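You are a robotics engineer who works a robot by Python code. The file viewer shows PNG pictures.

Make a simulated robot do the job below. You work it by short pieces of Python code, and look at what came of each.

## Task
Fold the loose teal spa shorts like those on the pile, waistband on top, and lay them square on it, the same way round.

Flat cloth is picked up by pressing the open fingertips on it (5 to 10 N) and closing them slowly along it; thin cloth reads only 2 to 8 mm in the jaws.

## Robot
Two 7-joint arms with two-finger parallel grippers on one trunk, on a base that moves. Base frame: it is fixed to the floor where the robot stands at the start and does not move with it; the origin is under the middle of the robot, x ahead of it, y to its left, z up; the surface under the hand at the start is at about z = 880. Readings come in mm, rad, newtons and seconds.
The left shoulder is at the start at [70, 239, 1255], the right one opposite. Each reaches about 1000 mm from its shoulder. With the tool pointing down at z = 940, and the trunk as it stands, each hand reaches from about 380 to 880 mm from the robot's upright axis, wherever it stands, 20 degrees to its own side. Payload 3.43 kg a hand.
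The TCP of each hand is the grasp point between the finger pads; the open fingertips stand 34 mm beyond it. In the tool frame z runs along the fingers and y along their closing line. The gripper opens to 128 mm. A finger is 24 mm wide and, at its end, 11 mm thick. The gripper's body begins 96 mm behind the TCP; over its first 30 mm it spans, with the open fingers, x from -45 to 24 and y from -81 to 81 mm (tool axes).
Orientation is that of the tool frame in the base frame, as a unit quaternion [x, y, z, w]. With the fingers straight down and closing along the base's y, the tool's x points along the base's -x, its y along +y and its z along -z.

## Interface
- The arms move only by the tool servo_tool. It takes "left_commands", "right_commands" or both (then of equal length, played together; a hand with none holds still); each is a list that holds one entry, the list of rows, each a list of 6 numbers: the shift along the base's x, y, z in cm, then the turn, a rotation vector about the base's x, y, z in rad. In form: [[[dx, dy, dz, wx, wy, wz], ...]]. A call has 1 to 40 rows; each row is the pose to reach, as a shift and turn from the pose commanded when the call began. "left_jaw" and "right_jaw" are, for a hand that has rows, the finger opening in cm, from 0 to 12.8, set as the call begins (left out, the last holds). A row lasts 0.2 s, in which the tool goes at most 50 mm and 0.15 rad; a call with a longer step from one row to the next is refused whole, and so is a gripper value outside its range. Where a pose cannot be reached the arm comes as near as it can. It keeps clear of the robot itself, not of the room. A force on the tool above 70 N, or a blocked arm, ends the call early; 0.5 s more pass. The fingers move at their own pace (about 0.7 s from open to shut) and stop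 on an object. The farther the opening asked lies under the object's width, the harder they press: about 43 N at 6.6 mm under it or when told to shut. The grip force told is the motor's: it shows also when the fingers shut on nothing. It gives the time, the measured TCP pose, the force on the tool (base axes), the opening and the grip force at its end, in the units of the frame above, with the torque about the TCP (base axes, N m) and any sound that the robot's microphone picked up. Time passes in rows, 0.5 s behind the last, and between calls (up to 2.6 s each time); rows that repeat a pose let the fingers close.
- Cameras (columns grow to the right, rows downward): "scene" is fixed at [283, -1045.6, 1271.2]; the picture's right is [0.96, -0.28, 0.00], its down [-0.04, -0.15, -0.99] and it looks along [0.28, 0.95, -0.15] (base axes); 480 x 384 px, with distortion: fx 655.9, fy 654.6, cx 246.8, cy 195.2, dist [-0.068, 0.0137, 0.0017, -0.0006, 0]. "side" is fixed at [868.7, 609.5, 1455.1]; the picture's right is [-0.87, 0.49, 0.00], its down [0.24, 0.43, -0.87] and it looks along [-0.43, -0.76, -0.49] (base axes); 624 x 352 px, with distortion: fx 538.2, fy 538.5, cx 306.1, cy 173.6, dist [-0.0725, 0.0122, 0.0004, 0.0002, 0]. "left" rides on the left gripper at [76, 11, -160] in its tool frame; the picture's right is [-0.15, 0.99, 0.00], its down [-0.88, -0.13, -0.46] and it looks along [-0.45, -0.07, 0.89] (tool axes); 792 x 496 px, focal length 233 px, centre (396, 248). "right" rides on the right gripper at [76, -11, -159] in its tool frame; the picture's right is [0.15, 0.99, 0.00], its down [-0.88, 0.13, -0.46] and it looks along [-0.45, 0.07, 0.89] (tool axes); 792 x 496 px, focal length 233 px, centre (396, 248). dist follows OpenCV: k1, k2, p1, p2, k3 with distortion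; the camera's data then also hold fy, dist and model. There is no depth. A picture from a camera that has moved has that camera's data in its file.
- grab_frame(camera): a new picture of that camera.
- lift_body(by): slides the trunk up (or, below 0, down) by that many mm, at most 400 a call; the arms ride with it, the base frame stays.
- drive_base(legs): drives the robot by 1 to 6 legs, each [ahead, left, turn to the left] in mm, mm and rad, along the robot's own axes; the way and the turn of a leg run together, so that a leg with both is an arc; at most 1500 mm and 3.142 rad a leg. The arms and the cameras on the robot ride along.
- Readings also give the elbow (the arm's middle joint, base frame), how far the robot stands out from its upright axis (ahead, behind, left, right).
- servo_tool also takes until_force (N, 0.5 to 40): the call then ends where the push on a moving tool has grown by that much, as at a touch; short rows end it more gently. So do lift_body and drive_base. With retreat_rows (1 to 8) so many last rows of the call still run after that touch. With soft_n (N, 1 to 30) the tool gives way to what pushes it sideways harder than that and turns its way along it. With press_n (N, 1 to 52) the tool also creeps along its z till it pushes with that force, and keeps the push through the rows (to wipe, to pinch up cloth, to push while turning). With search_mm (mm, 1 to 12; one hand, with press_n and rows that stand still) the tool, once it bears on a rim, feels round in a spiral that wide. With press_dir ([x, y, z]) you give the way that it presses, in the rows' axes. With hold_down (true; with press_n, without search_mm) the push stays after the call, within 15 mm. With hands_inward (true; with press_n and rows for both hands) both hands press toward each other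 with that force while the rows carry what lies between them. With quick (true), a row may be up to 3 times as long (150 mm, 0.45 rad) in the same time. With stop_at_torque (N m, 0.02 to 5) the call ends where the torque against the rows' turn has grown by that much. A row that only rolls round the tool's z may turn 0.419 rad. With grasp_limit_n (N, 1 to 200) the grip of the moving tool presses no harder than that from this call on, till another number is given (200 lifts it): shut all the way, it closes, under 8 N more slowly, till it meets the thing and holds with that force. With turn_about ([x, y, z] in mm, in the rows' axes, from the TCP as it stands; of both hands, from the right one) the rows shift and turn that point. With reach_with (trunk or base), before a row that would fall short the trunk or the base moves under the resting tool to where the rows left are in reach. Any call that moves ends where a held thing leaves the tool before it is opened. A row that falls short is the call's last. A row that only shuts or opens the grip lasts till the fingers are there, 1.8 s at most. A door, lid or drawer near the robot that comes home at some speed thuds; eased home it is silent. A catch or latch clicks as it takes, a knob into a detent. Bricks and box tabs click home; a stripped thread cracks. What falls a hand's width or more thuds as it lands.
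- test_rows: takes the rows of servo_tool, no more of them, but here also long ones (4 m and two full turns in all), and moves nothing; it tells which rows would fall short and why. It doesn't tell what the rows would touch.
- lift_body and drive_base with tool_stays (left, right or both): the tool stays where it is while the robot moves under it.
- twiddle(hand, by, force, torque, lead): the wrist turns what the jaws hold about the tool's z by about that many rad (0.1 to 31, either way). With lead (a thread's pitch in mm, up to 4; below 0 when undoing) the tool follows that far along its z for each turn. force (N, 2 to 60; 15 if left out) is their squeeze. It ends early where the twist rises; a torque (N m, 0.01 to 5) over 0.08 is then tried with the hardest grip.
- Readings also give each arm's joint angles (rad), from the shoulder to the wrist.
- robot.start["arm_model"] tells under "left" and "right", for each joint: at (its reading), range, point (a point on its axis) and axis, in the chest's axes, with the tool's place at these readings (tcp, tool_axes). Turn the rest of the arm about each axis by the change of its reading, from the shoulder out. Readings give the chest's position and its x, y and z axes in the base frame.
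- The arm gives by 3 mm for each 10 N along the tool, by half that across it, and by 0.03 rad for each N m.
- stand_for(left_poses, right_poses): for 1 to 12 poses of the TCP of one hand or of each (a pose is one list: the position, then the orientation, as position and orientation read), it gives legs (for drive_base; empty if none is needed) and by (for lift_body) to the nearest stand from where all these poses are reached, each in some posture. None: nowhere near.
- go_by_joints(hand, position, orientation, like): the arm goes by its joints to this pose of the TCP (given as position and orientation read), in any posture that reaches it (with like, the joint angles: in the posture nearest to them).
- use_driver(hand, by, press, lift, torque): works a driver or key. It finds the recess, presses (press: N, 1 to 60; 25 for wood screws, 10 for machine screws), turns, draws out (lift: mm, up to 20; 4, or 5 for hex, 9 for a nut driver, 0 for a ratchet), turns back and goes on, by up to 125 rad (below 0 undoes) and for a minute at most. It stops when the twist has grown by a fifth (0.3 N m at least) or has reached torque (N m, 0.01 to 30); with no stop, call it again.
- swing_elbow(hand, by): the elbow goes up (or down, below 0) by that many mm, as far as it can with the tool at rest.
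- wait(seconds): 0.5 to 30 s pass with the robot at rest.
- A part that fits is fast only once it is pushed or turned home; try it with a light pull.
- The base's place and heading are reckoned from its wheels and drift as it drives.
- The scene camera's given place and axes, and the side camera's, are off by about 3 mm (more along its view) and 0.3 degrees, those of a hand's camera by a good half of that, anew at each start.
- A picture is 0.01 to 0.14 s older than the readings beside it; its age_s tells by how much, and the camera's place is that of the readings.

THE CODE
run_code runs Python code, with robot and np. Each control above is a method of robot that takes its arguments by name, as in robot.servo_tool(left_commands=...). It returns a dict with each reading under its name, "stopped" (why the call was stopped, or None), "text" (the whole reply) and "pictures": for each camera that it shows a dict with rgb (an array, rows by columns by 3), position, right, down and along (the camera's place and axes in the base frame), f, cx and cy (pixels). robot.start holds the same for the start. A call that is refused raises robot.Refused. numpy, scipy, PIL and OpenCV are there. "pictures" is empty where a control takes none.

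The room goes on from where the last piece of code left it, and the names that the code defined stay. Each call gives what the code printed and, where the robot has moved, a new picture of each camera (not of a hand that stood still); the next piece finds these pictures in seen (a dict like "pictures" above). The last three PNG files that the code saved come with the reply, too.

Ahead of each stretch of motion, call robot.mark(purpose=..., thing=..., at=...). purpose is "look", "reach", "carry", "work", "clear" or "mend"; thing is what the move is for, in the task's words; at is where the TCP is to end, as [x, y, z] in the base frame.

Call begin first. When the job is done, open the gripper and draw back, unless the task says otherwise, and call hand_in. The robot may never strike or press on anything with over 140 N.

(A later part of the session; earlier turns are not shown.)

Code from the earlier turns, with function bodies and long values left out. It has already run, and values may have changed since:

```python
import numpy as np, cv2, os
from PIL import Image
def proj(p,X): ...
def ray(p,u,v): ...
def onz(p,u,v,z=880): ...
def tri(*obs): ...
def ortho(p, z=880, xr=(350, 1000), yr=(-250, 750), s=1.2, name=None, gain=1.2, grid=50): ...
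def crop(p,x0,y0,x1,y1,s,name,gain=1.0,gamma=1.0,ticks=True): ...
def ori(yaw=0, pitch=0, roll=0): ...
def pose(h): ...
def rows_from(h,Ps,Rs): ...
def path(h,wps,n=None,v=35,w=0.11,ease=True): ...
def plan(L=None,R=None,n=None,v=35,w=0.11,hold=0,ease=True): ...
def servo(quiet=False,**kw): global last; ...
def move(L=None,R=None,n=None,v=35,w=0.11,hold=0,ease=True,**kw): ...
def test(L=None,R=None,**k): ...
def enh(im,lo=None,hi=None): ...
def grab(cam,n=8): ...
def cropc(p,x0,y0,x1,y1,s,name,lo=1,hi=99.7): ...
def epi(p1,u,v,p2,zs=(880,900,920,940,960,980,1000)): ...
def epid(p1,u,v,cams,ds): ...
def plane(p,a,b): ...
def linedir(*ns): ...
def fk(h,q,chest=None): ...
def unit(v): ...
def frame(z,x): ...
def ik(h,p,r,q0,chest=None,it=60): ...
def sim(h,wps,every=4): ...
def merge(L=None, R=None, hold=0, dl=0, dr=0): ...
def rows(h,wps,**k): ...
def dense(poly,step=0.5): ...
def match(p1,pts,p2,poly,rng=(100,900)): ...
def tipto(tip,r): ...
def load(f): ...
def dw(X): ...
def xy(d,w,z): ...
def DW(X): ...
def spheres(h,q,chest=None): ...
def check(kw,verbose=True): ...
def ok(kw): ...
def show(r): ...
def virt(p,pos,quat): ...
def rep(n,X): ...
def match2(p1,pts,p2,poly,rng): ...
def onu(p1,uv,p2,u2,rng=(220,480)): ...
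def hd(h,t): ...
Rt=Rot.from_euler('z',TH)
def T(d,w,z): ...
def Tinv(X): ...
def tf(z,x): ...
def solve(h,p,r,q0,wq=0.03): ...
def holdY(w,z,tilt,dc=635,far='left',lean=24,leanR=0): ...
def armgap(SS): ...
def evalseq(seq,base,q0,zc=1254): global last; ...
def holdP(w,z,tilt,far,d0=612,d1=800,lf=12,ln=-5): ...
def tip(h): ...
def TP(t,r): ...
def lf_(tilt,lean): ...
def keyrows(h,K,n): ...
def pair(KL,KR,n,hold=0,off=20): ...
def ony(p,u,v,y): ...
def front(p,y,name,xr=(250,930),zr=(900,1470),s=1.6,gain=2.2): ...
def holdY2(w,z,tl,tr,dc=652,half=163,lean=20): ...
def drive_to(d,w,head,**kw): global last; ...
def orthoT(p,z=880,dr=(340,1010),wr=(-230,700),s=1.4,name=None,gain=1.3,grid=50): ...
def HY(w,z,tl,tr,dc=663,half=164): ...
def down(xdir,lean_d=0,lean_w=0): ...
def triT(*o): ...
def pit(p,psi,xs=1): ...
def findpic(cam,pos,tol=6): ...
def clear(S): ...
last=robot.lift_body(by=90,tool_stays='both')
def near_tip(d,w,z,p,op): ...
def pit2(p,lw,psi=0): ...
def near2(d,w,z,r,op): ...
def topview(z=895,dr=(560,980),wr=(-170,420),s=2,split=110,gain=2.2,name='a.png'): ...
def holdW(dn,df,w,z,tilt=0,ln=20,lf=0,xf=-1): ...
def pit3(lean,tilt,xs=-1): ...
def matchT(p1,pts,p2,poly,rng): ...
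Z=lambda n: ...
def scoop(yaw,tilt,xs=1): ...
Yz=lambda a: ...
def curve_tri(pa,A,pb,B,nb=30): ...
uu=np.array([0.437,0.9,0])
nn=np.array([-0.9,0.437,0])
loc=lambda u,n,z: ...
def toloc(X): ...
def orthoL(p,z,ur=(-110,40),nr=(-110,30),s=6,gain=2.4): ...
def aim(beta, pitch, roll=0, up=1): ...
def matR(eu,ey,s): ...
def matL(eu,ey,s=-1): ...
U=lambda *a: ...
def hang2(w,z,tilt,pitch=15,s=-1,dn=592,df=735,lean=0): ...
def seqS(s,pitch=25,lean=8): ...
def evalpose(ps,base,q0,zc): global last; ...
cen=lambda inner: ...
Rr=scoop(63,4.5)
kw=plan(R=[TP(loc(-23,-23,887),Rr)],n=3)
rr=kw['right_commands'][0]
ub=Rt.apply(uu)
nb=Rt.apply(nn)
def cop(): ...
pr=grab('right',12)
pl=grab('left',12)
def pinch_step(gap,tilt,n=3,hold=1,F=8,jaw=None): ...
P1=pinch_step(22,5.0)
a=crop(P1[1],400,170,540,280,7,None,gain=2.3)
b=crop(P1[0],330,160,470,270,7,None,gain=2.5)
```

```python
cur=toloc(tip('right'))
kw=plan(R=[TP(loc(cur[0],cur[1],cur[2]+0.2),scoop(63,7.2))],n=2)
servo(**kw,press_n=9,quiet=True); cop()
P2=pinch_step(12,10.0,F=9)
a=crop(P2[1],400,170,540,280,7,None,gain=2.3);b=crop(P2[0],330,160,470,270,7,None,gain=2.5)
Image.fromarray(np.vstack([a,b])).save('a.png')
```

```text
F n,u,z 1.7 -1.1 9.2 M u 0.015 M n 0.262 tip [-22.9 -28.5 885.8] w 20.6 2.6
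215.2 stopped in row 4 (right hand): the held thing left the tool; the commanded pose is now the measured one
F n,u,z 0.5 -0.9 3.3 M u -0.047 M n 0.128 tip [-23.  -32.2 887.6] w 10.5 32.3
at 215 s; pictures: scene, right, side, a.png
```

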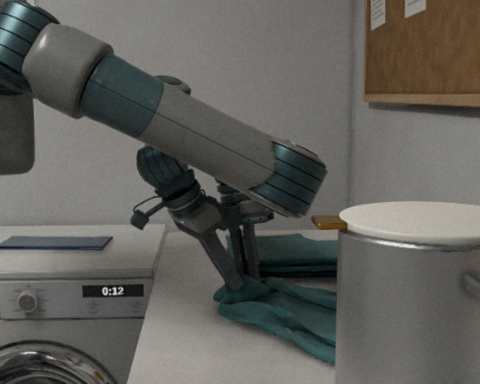

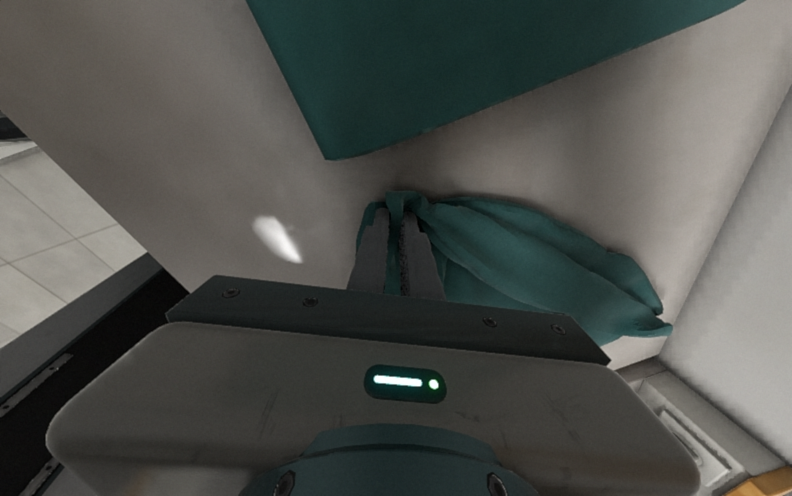

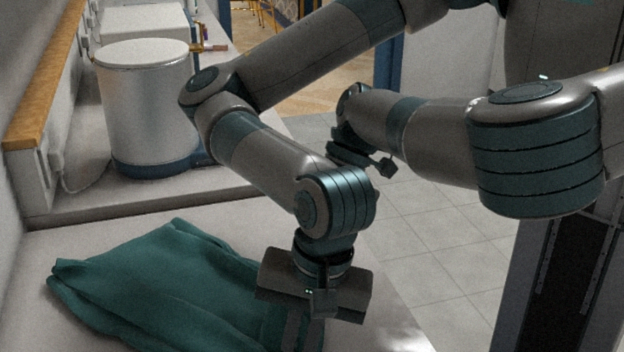

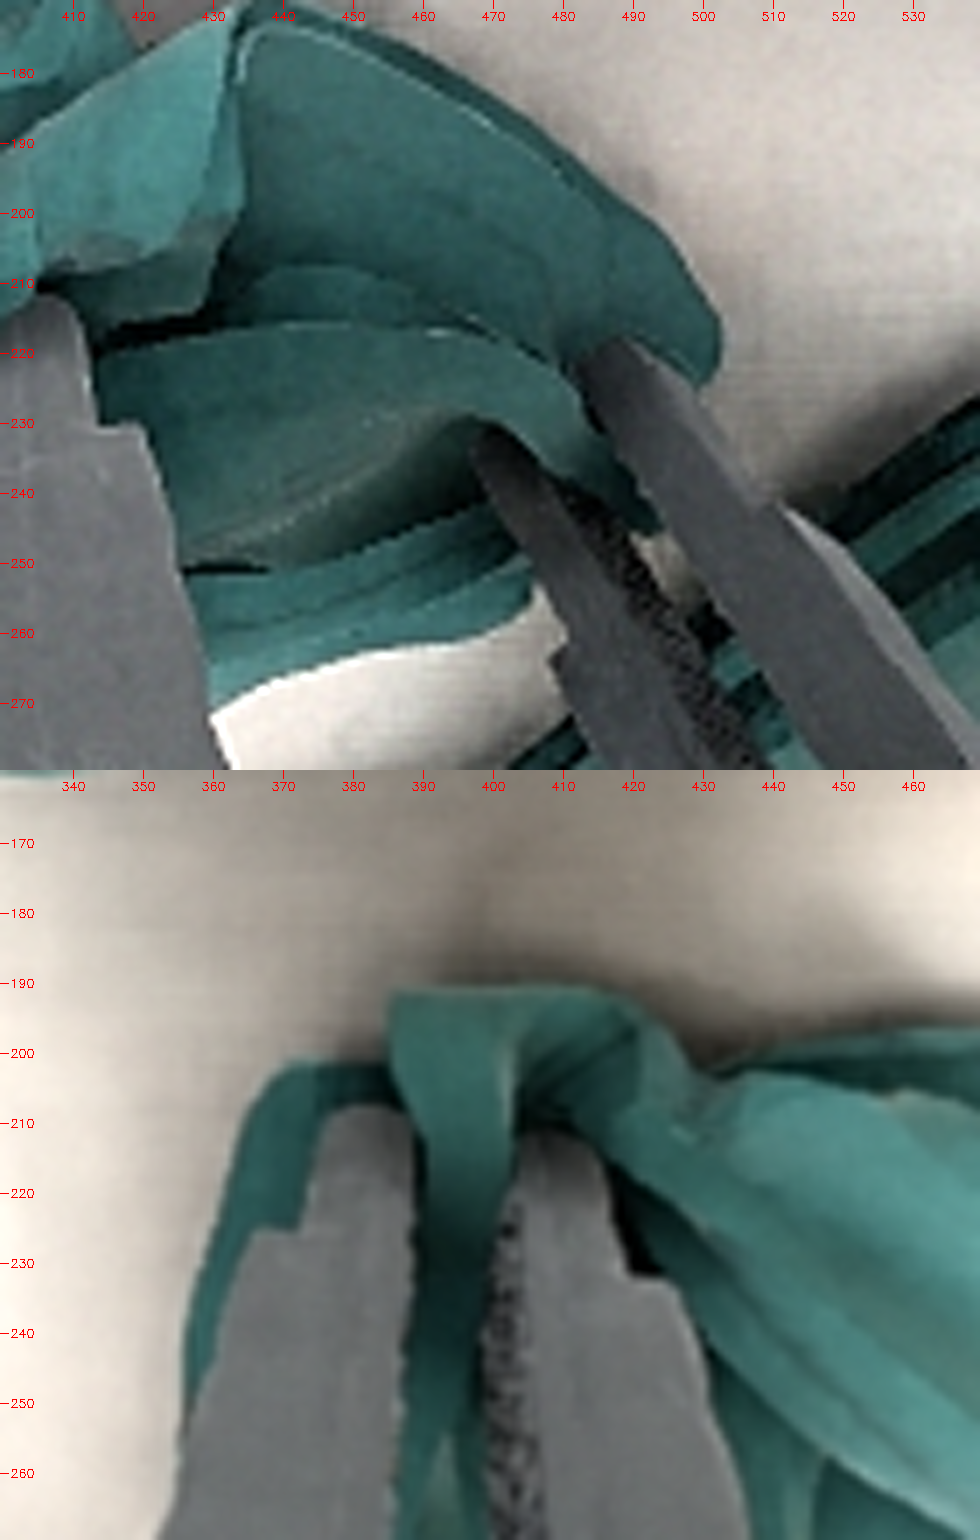

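```python
cur=toloc(tip('right'))
kw=plan(R=[TP(loc(cur[0],cur[1]-1,cur[2]-1.5),scoop(63,11))],n=2,hold=2)
servo(**kw,press_n=9,quiet=True); cop()
servo(right_commands=Z(4),right_jaw=0,press_n=9,quiet=True); print(last['time_s'],last['stopped']); cop()
pr=grab('right',12); pl=grab('left',12)
a=crop(pl,400,170,540,280,7,None,gain=2.5);b=crop(pr,330,160,470,270,7,None,gain=2.8)
Image.fromarray(np.vstack([a,b])).save('a.png')
```

```text
F n,u,z 1.0 -1.6 9.5 M u 0.071 M n 0.205 tip [-22.6 -32.3 886.7] w 10.5 32.7
217.2 None
F n,u,z 1.2 -1.8 8.9 M u 0.035 M n 0.202 tip [-22.6 -32.4 886.7] w 10.5 31.9
at 217 s; pictures: scene, side, a.png
```

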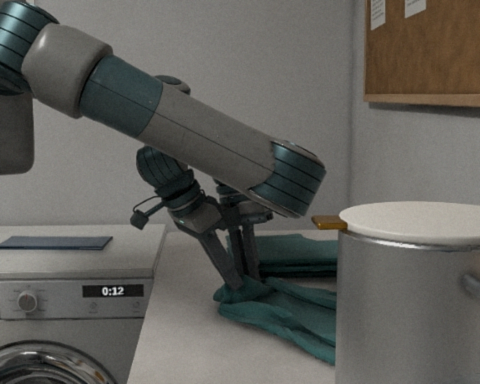

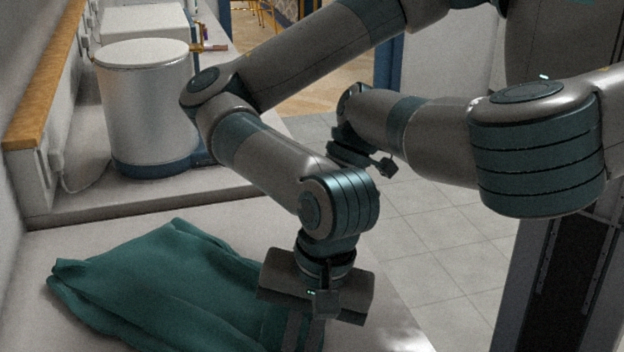

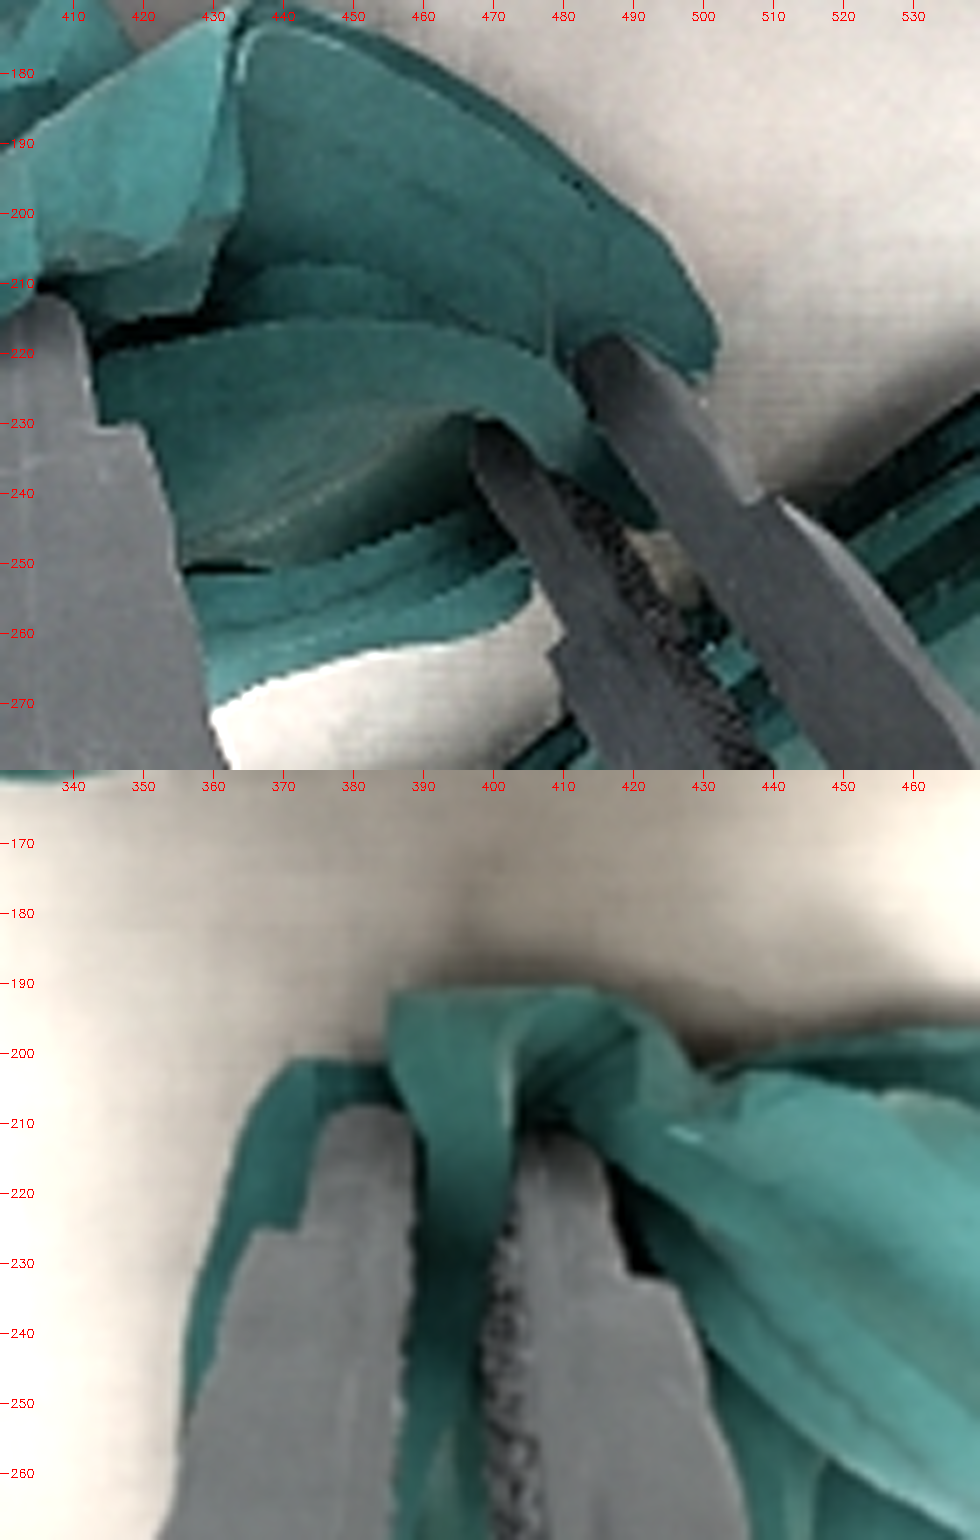

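```python
print(last['text'])
last=robot.wait(seconds=0.8); print(last['text']); cop()
```

```text
time_s: 217.2
left_position: [565.7, 61.4, 957.1]
left_orientation: [-0.09, 0.961, 0.029, 0.26]
left_force: [1.5, 2.2, -2.1]
left_mean force: [1.29, 2.39, -2.1]
left_ft_torque: [0.03, 0.06, 0.04]
left_gripper_width: 3.6
left_gripper_force: 43.2
left_joint angles: [1.379, -0.414, -1.941, 1.681, -2.253, 1.566, -1.052]
left_elbow: [499.0, 358.0, 1258.0]
right_position: [639.9, 183.6, 920.1]
right_orientation: [0.895, 0.436, 0.042, 0.085]
right_force: [-2.0, -0.7, 8.9]
right_mean force: [-2.03, -0.86, 9.18]
right_ft_torque: [-0.14, 0.15, -0.04]
right_gripper_width: 10.5
right_gripper_force: 31.9
right_joint angles: [1.009, 0.593, -1.384, 2.0, -2.19, 1.765, 0.744]
right_elbow: [604.0, -126.0, 1148.0]
right joints allow a turn about the tool's z of: [1.571, -4.014]
trunk travel left (down, up): [-822.0, 118.0]
robot x, y, heading: [97.3, 183.8, 0.324]
stands out: [580.0, 300.0, 320.0, 530.0]
chest position: [97.6, 181.4, 1341.7]
chest axes: [[0.9496, 0.3133, -0.0029], [-0.3133, 0.9497, 0.0015], [0.0032, -0.0005, 1.0]]
stops so far: 1
time_s: 218.0
left_position: [565.7, 61.3, 957.1]
left_orientation: [-0.09, 0.961, 0.029, 0.26]
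left_force: [1.3, 2.3, -2.4]
left_mean force: [1.35, 2.34, -2.16]
left_ft_torque: [0.02, 0.01, 0.03]
left_gripper_width: 3.6
left_gripper_force: 43.1
left_joint angles: [1.379, -0.414, -1.941, 1.681, -2.253, 1.566, -1.052]
left_elbow: [499.0, 358.0, 1258.0]
right_position: [639.9, 183.6, 920.1]
right_orientation: [0.895, 0.436, 0.041, 0.087]
right_force: [-2.5, -0.9, 9.3]
right_mean force: [-2.01, -0.94, 9.07]
right_ft_torque: [-0.11, 0.09, -0.03]
right_gripper_width: 10.5
right_gripper_force: 32.6
right_joint angles: [1.009, 0.593, -1.384, 2.0, -2.19, 1.765, 0.744]
right_elbow: [604.0, -126.0, 1148.0]
trunk travel left (down, up): [-822.0, 118.0]
robot x, y, heading: [97.3, 183.8, 0.324]
stands out: [580.0, 300.0, 320.0, 530.0]
chest position: [97.7, 181.4, 1341.7]
chest axes: [[0.9496, 0.3133, -0.0029], [-0.3133, 0.9497, 0.0015], [0.0033, -0.0005, 1.0]]
stops so far: 1
F n,u,z 1.4 -2.2 9.3 M u 0.005 M n 0.142 tip [-22.7 -32.5 886.7] w 10.5 32.6
at 218 s; pictures: scene, side
```

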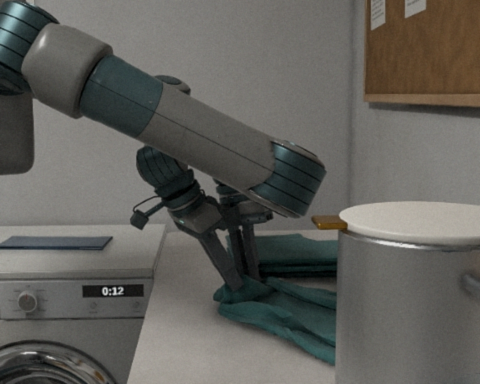

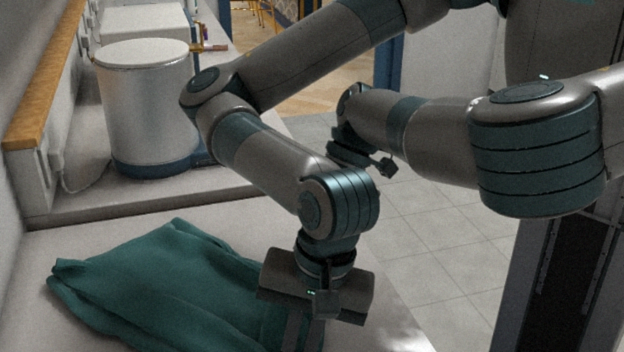

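```python
print(Tinv(tip('left')),Tinv(tip('right')))
KL=[TP(T(558,182,955),Yz(30)*pit3(24,0,-1))]; KR=[TP(T(604,298,970),scoop(58,8))]
robot.mark(purpose='carry',thing='loose teal spa shorts',at=list(map(float,KR[0][0])))
kw=pair(KL,KR,7,off=10)
if ok(kw):
    servo(**kw)
    pr=grab('right',12); pl=grab('left',12); ps=grab('side')
    a=crop(pl,380,140,560,290,5,None,gain=2.3);b=crop(pr,310,150,490,300,5,None,gain=2.5)
    Image.fromarray(np.vstack([a,b])).save('a.png')
```

```text
[558.52518269 177.67114774 927.75369947] [597.29304213 302.42208481 886.72876673]
grip distance [142. 138. 135. 134.]
max step 0.5 0.03 total turn 0.18
max step 1.44 0.018 total turn 0.11
rows 7 arm-arm -11 at 3 ik err {'left': np.float64(0.6), 'right': np.float64(0.0)} {'left': [1.38, -0.39, -1.81, 1.63, -2.13, 1.62, -1.06], 'right': [1.1, 0.62, -1.26, 2.04, -2.0, 1.86, 0.81]}
every row is in reach
t 220.1 stopped None
left [569.9, 64.8, 986.3] [-0.159, 0.965, 0.036, 0.204] F [0.2, -0.3, -1.7] w 3.6 43.0 elbow [502.0, 365.0, 1267.0] q [1.393, -0.394, -1.824, 1.639, -2.114, 1.614, -1.038]
right [648.1, 175.9, 1000.8] [0.918, 0.391, 0.028, 0.061] F [0.3, 0.5, -0.2] w 10.4 31.6 elbow [628.0, -140.0, 1216.0] q [1.196, 0.649, -1.393, 2.061, -1.953, 1.763, 0.871]
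at 220 s; pictures: scene, right, left, side, a.png
```

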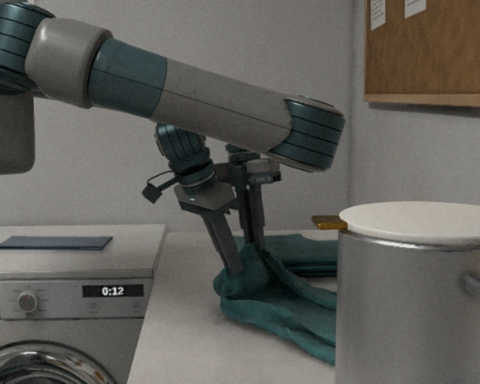

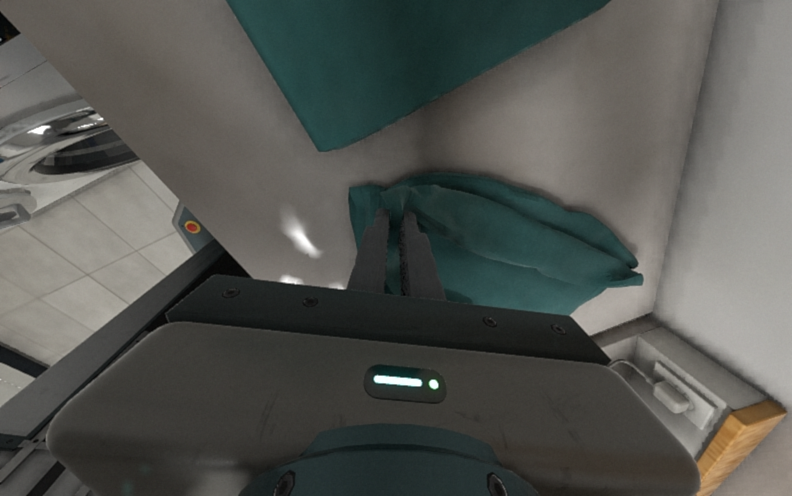

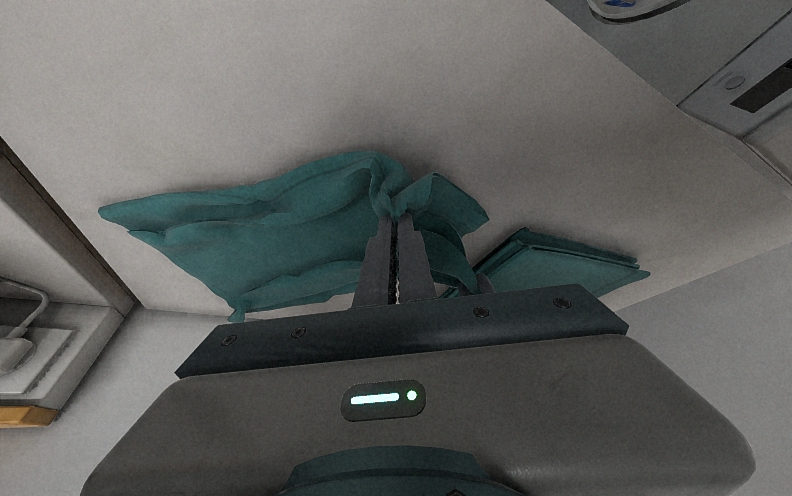

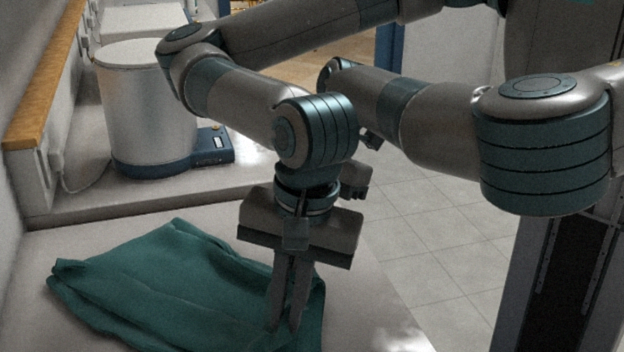

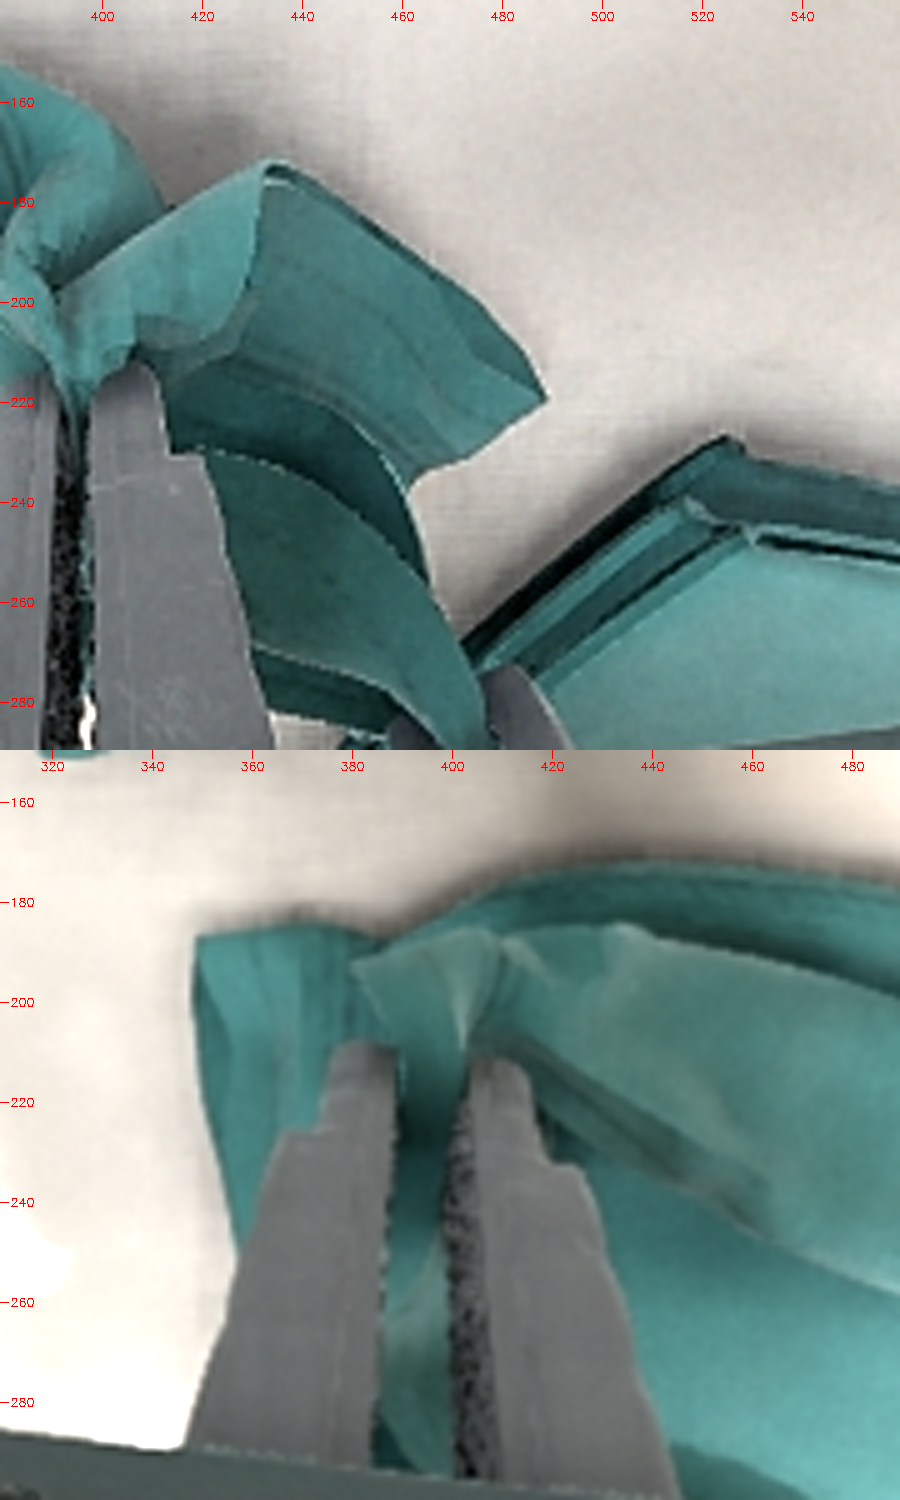

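```python
print('B corner',toloc(tri((pl,489.5,219.5),(pr,349,187))[0]),tri((pl,489.5,219.5),(pr,349,187))[1])
Image.fromarray(np.hstack([orthoL(pr,884,ur=(-170,60),nr=(-130,40),s=4),orthoL(pl,884,ur=(-170,60),nr=(-130,40),s=4)])).save('b.png')
print('R',toloc(tip('right')),'L',toloc(tip('left')))
orthoT(pl,z=884,dr=(450,1000),wr=(-150,450),s=1.6,name='c.png',gain=1.8);
```

```text
B corner [ -9.2   1.6 884.1] [0.4, 0.4]
R [-24.1 -41.7 967.1] L [-148.   -49.6  955.2]
at 220 s; pictures: b.png, c.png
```

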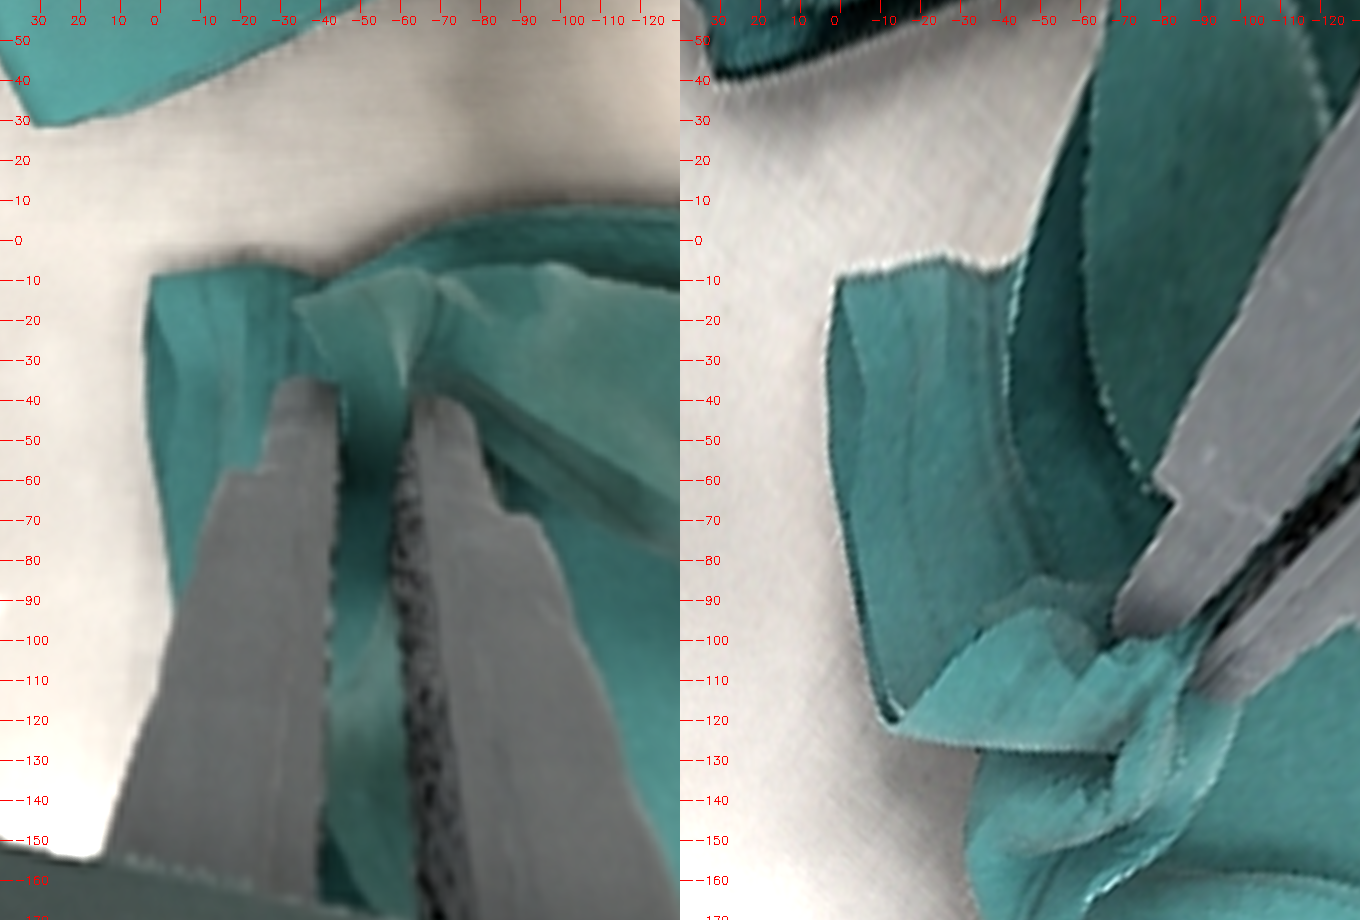

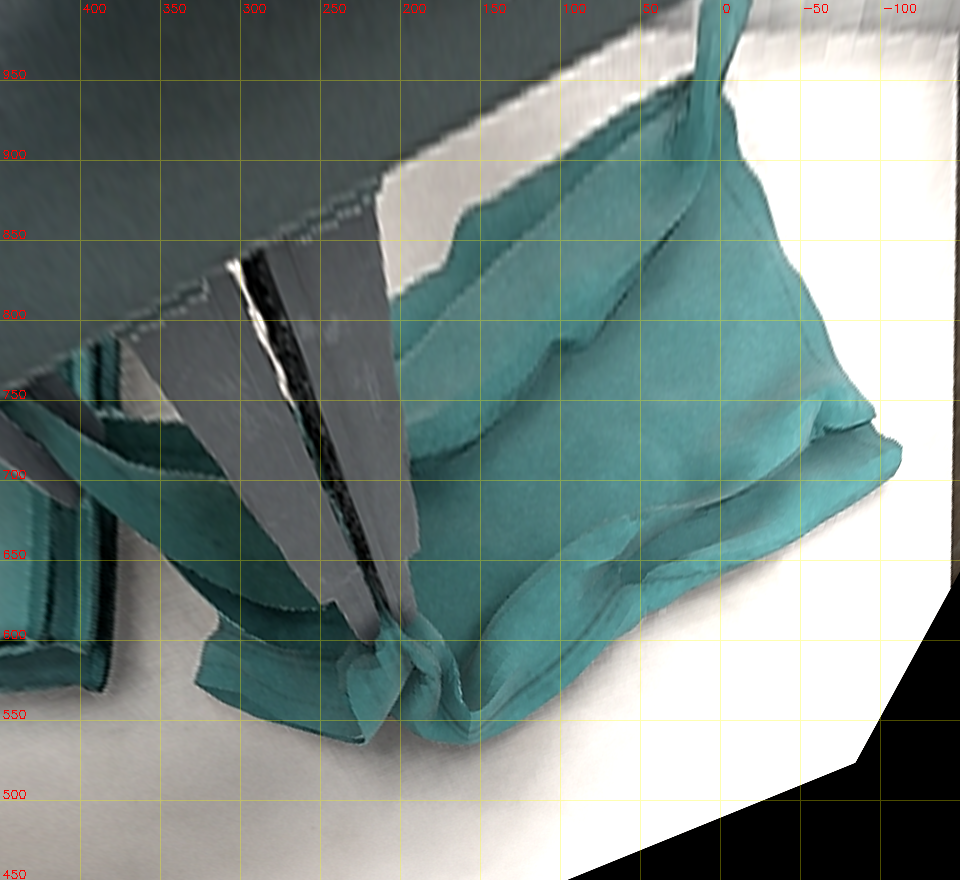

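```python
Rr=scoop(64,6)
W=[TP(loc(-36,-24,915),Rr),TP(loc(-40,-22,892),Rr)]
robot.mark(purpose='mend',thing='loose teal spa shorts (top waist corner laid edge on edge)',at=list(map(float,W[-1][0])))
kw=plan(R=W,n=7)
if ok(kw):
    servo(**kw)
    kw=plan(R=[TP(loc(-40,-15,896),Rr),TP(loc(-38,-15,925),Rr)],n=4)
    servo(**kw,right_jaw=3.0)
    pr=grab('right',12); pl=grab('left',12)
    a=crop(pl,380,140,560,290,5,None,gain=2.3);b=crop(pr,310,150,490,300,5,None,gain=2.5)
    Image.fromarray(np.vstack([a,b])).save('a.png')
    Image.fromarray(np.hstack([orthoL(pr,887,s=5),orthoL(pl,887,s=5)])).save('b.png')
```

```text
rows 7 arm-arm -13 at 2 ik err {'left': 0, 'right': np.float64(0.0)} {'left': [1.39, -0.39, -1.82, 1.64, -2.11, 1.61, -1.04], 'right': [1.08, 0.65, -1.47, 2.04, -2.08, 1.64, 0.76]}
every row is in reach
t 222.1 stopped None
left [569.9, 64.9, 985.8] [-0.16, 0.965, 0.036, 0.203] F [0.1, 0.8, -2.4] w 3.6 43.1 elbow [502.0, 365.0, 1267.0] q [1.393, -0.394, -1.826, 1.639, -2.114, 1.613, -1.04]
right [623.1, 173.9, 926.2] [0.894, 0.445, 0.026, 0.048] F [0.7, -0.3, 2.1] w 10.4 32.3 elbow [611.0, -148.0, 1176.0] q [1.079, 0.658, -1.466, 2.058, -2.091, 1.648, 0.77]
t 223.5 stopped None
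left [569.7, 64.7, 986.1] [-0.159, 0.965, 0.035, 0.204] F [0.3, -0.1, -1.6] w 3.6 43.3 elbow [502.0, 365.0, 1267.0] q [1.393, -0.394, -1.824, 1.639, -2.114, 1.613, -1.04]
right [618.5, 180.4, 957.5] [0.896, 0.442, 0.025, 0.046] F [0.0, 0.1, 0.0] w 30.3 0.1 elbow [618.0, -142.0, 1188.0] q [1.117, 0.646, -1.433, 2.096, -2.033, 1.702, 0.81]
at 223 s; pictures: scene, right, side, a.png, b.png
```

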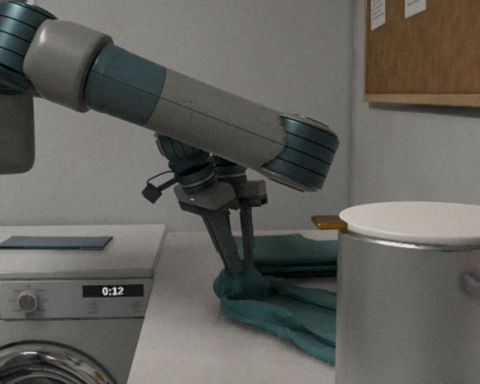

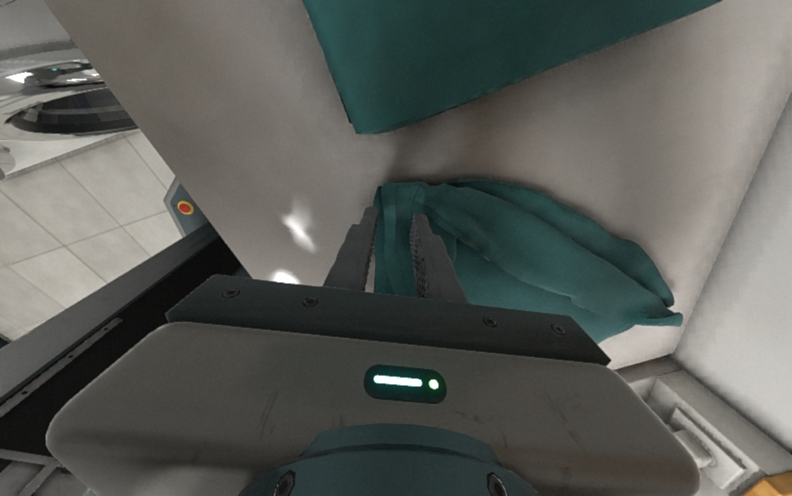

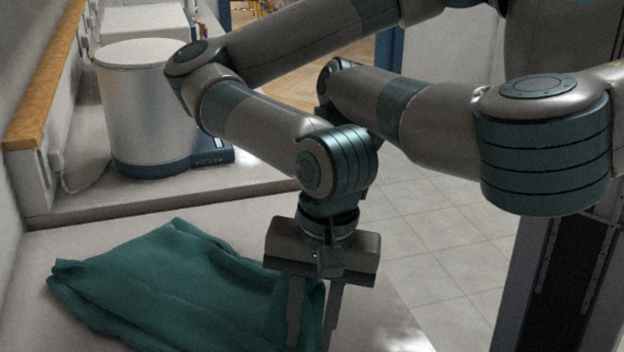

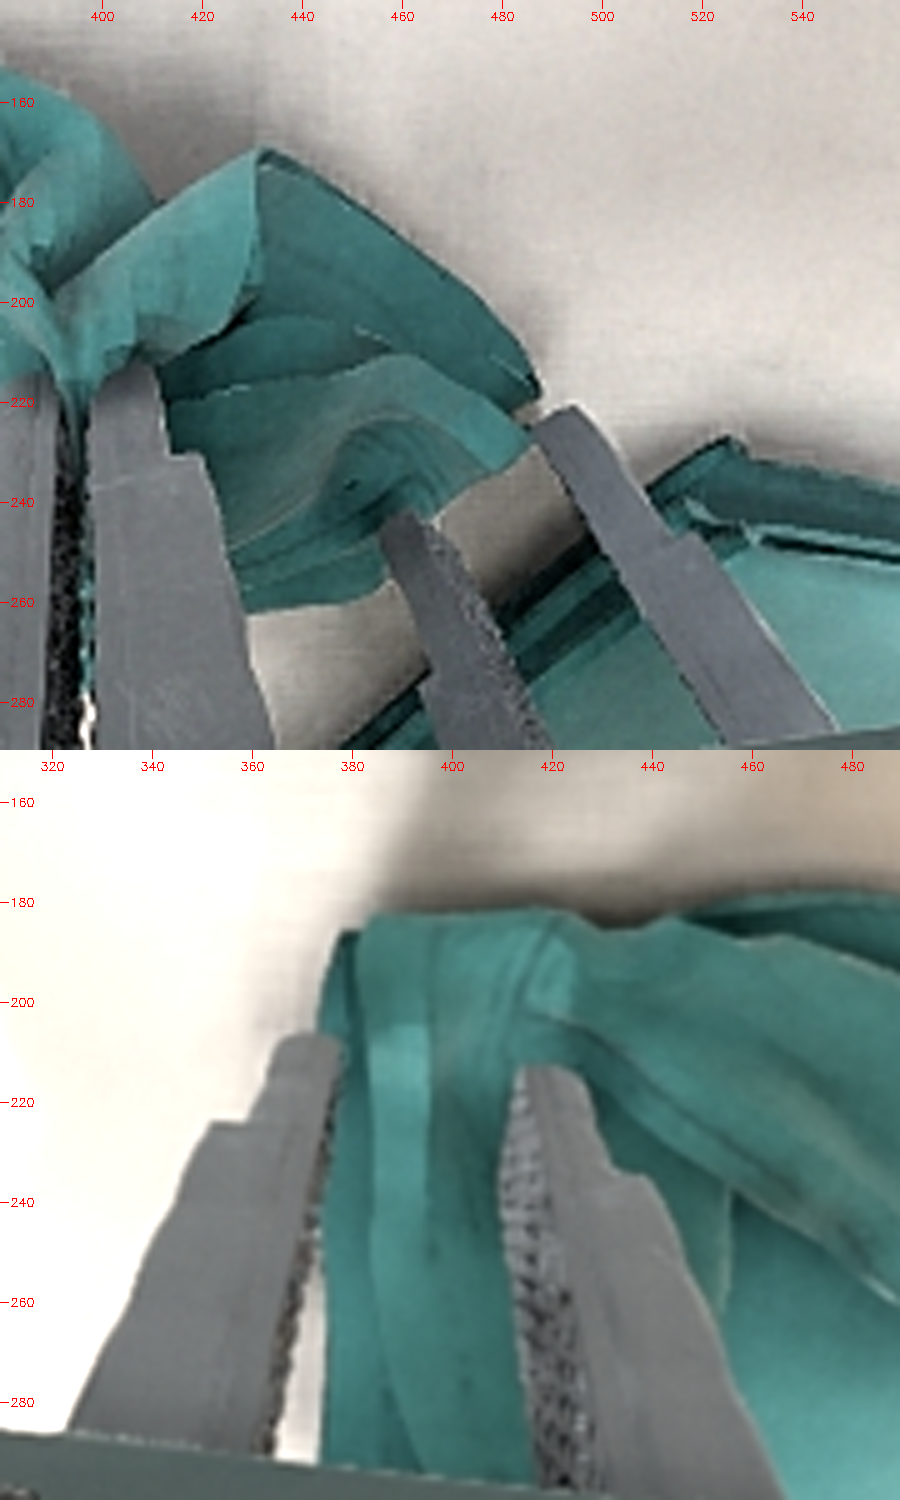

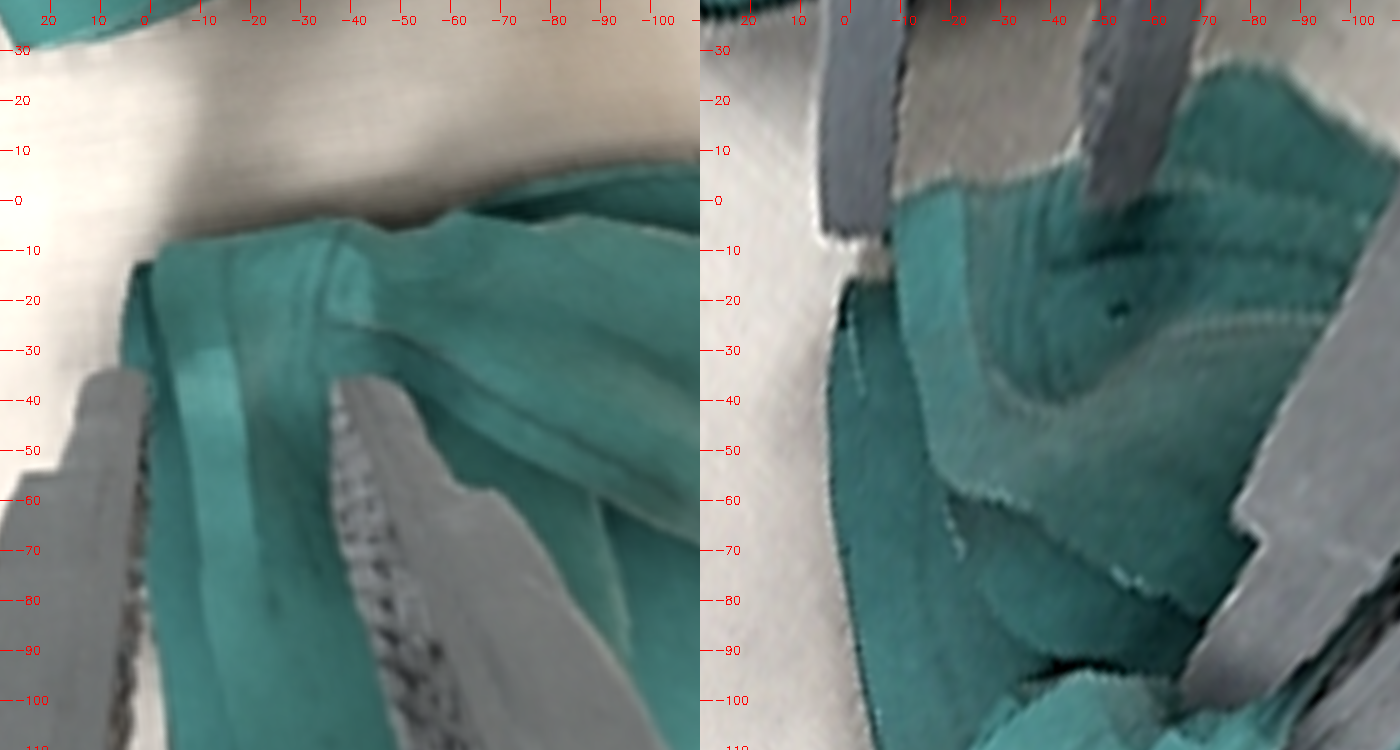

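```python
Rr=scoop(64,5.6)
W=[TP(loc(-52,-23,922),Rr),TP(loc(-54,-24.5,898),Rr),TP(loc(-46,-24.5,889),Rr),TP(loc(-37,-24.5,887),Rr)]
robot.mark(purpose='reach',thing='loose teal spa shorts (both waistband corners)',at=list(map(float,W[-1][0])))
rr,_,_=keyrows('right',W,9)
kw=merge(R=rr)
if ok(kw):
    servo(**kw,right_jaw=7.5); cop()
    servo(right_commands=Z(4),press_n=6,quiet=True); cop()
    pr=grab('right',12); pl=grab('left',12)
    a=crop(pl,380,140,560,290,5,None,gain=2.3);b=crop(pr,310,150,490,300,5,None,gain=2.5)
    Image.fromarray(np.vstack([a,b])).save('a.png')
    Image.fromarray(np.hstack([orthoL(pr,885,s=5),orthoL(pl,885,s=5)])).save('b.png')
```

```text
rows 9 arm-arm -21 at 0 ik err {'left': 0, 'right': np.float64(0.0)} {'left': [1.39, -0.39, -1.82, 1.64, -2.11, 1.61, -1.04], 'right': [1.07, 0.65, -1.46, 2.02, -2.08, 1.63, 0.74]}
every row is in reach
t 225.6 stopped None
left [570.0, 64.9, 985.7] [-0.16, 0.965, 0.036, 0.203] F [1.0, 0.9, -3.2] w 3.6 42.9 elbow [502.0, 365.0, 1267.0] q [1.393, -0.394, -1.826, 1.639, -2.114, 1.613, -1.04]
right [627.6, 175.0, 922.1] [0.895, 0.444, 0.02, 0.046] F [-0.5, -0.5, 2.3] w 75.1 0.3 elbow [610.0, -147.0, 1173.0] q [1.07, 0.654, -1.454, 2.032, -2.082, 1.644, 0.747]
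F n,u,z 0.1 -0.7 2.3 M u -0.056 M n 0.058 tip [-37.  -24.8 888.3] w 75.1 0.3
F n,u,z 0.5 -1.1 3.8 M u -0.148 M n 0.063 tip [-36.5 -25.2 886.1] w 75.1 0.0
at 227 s; pictures: scene, right, side, a.png, b.png
```

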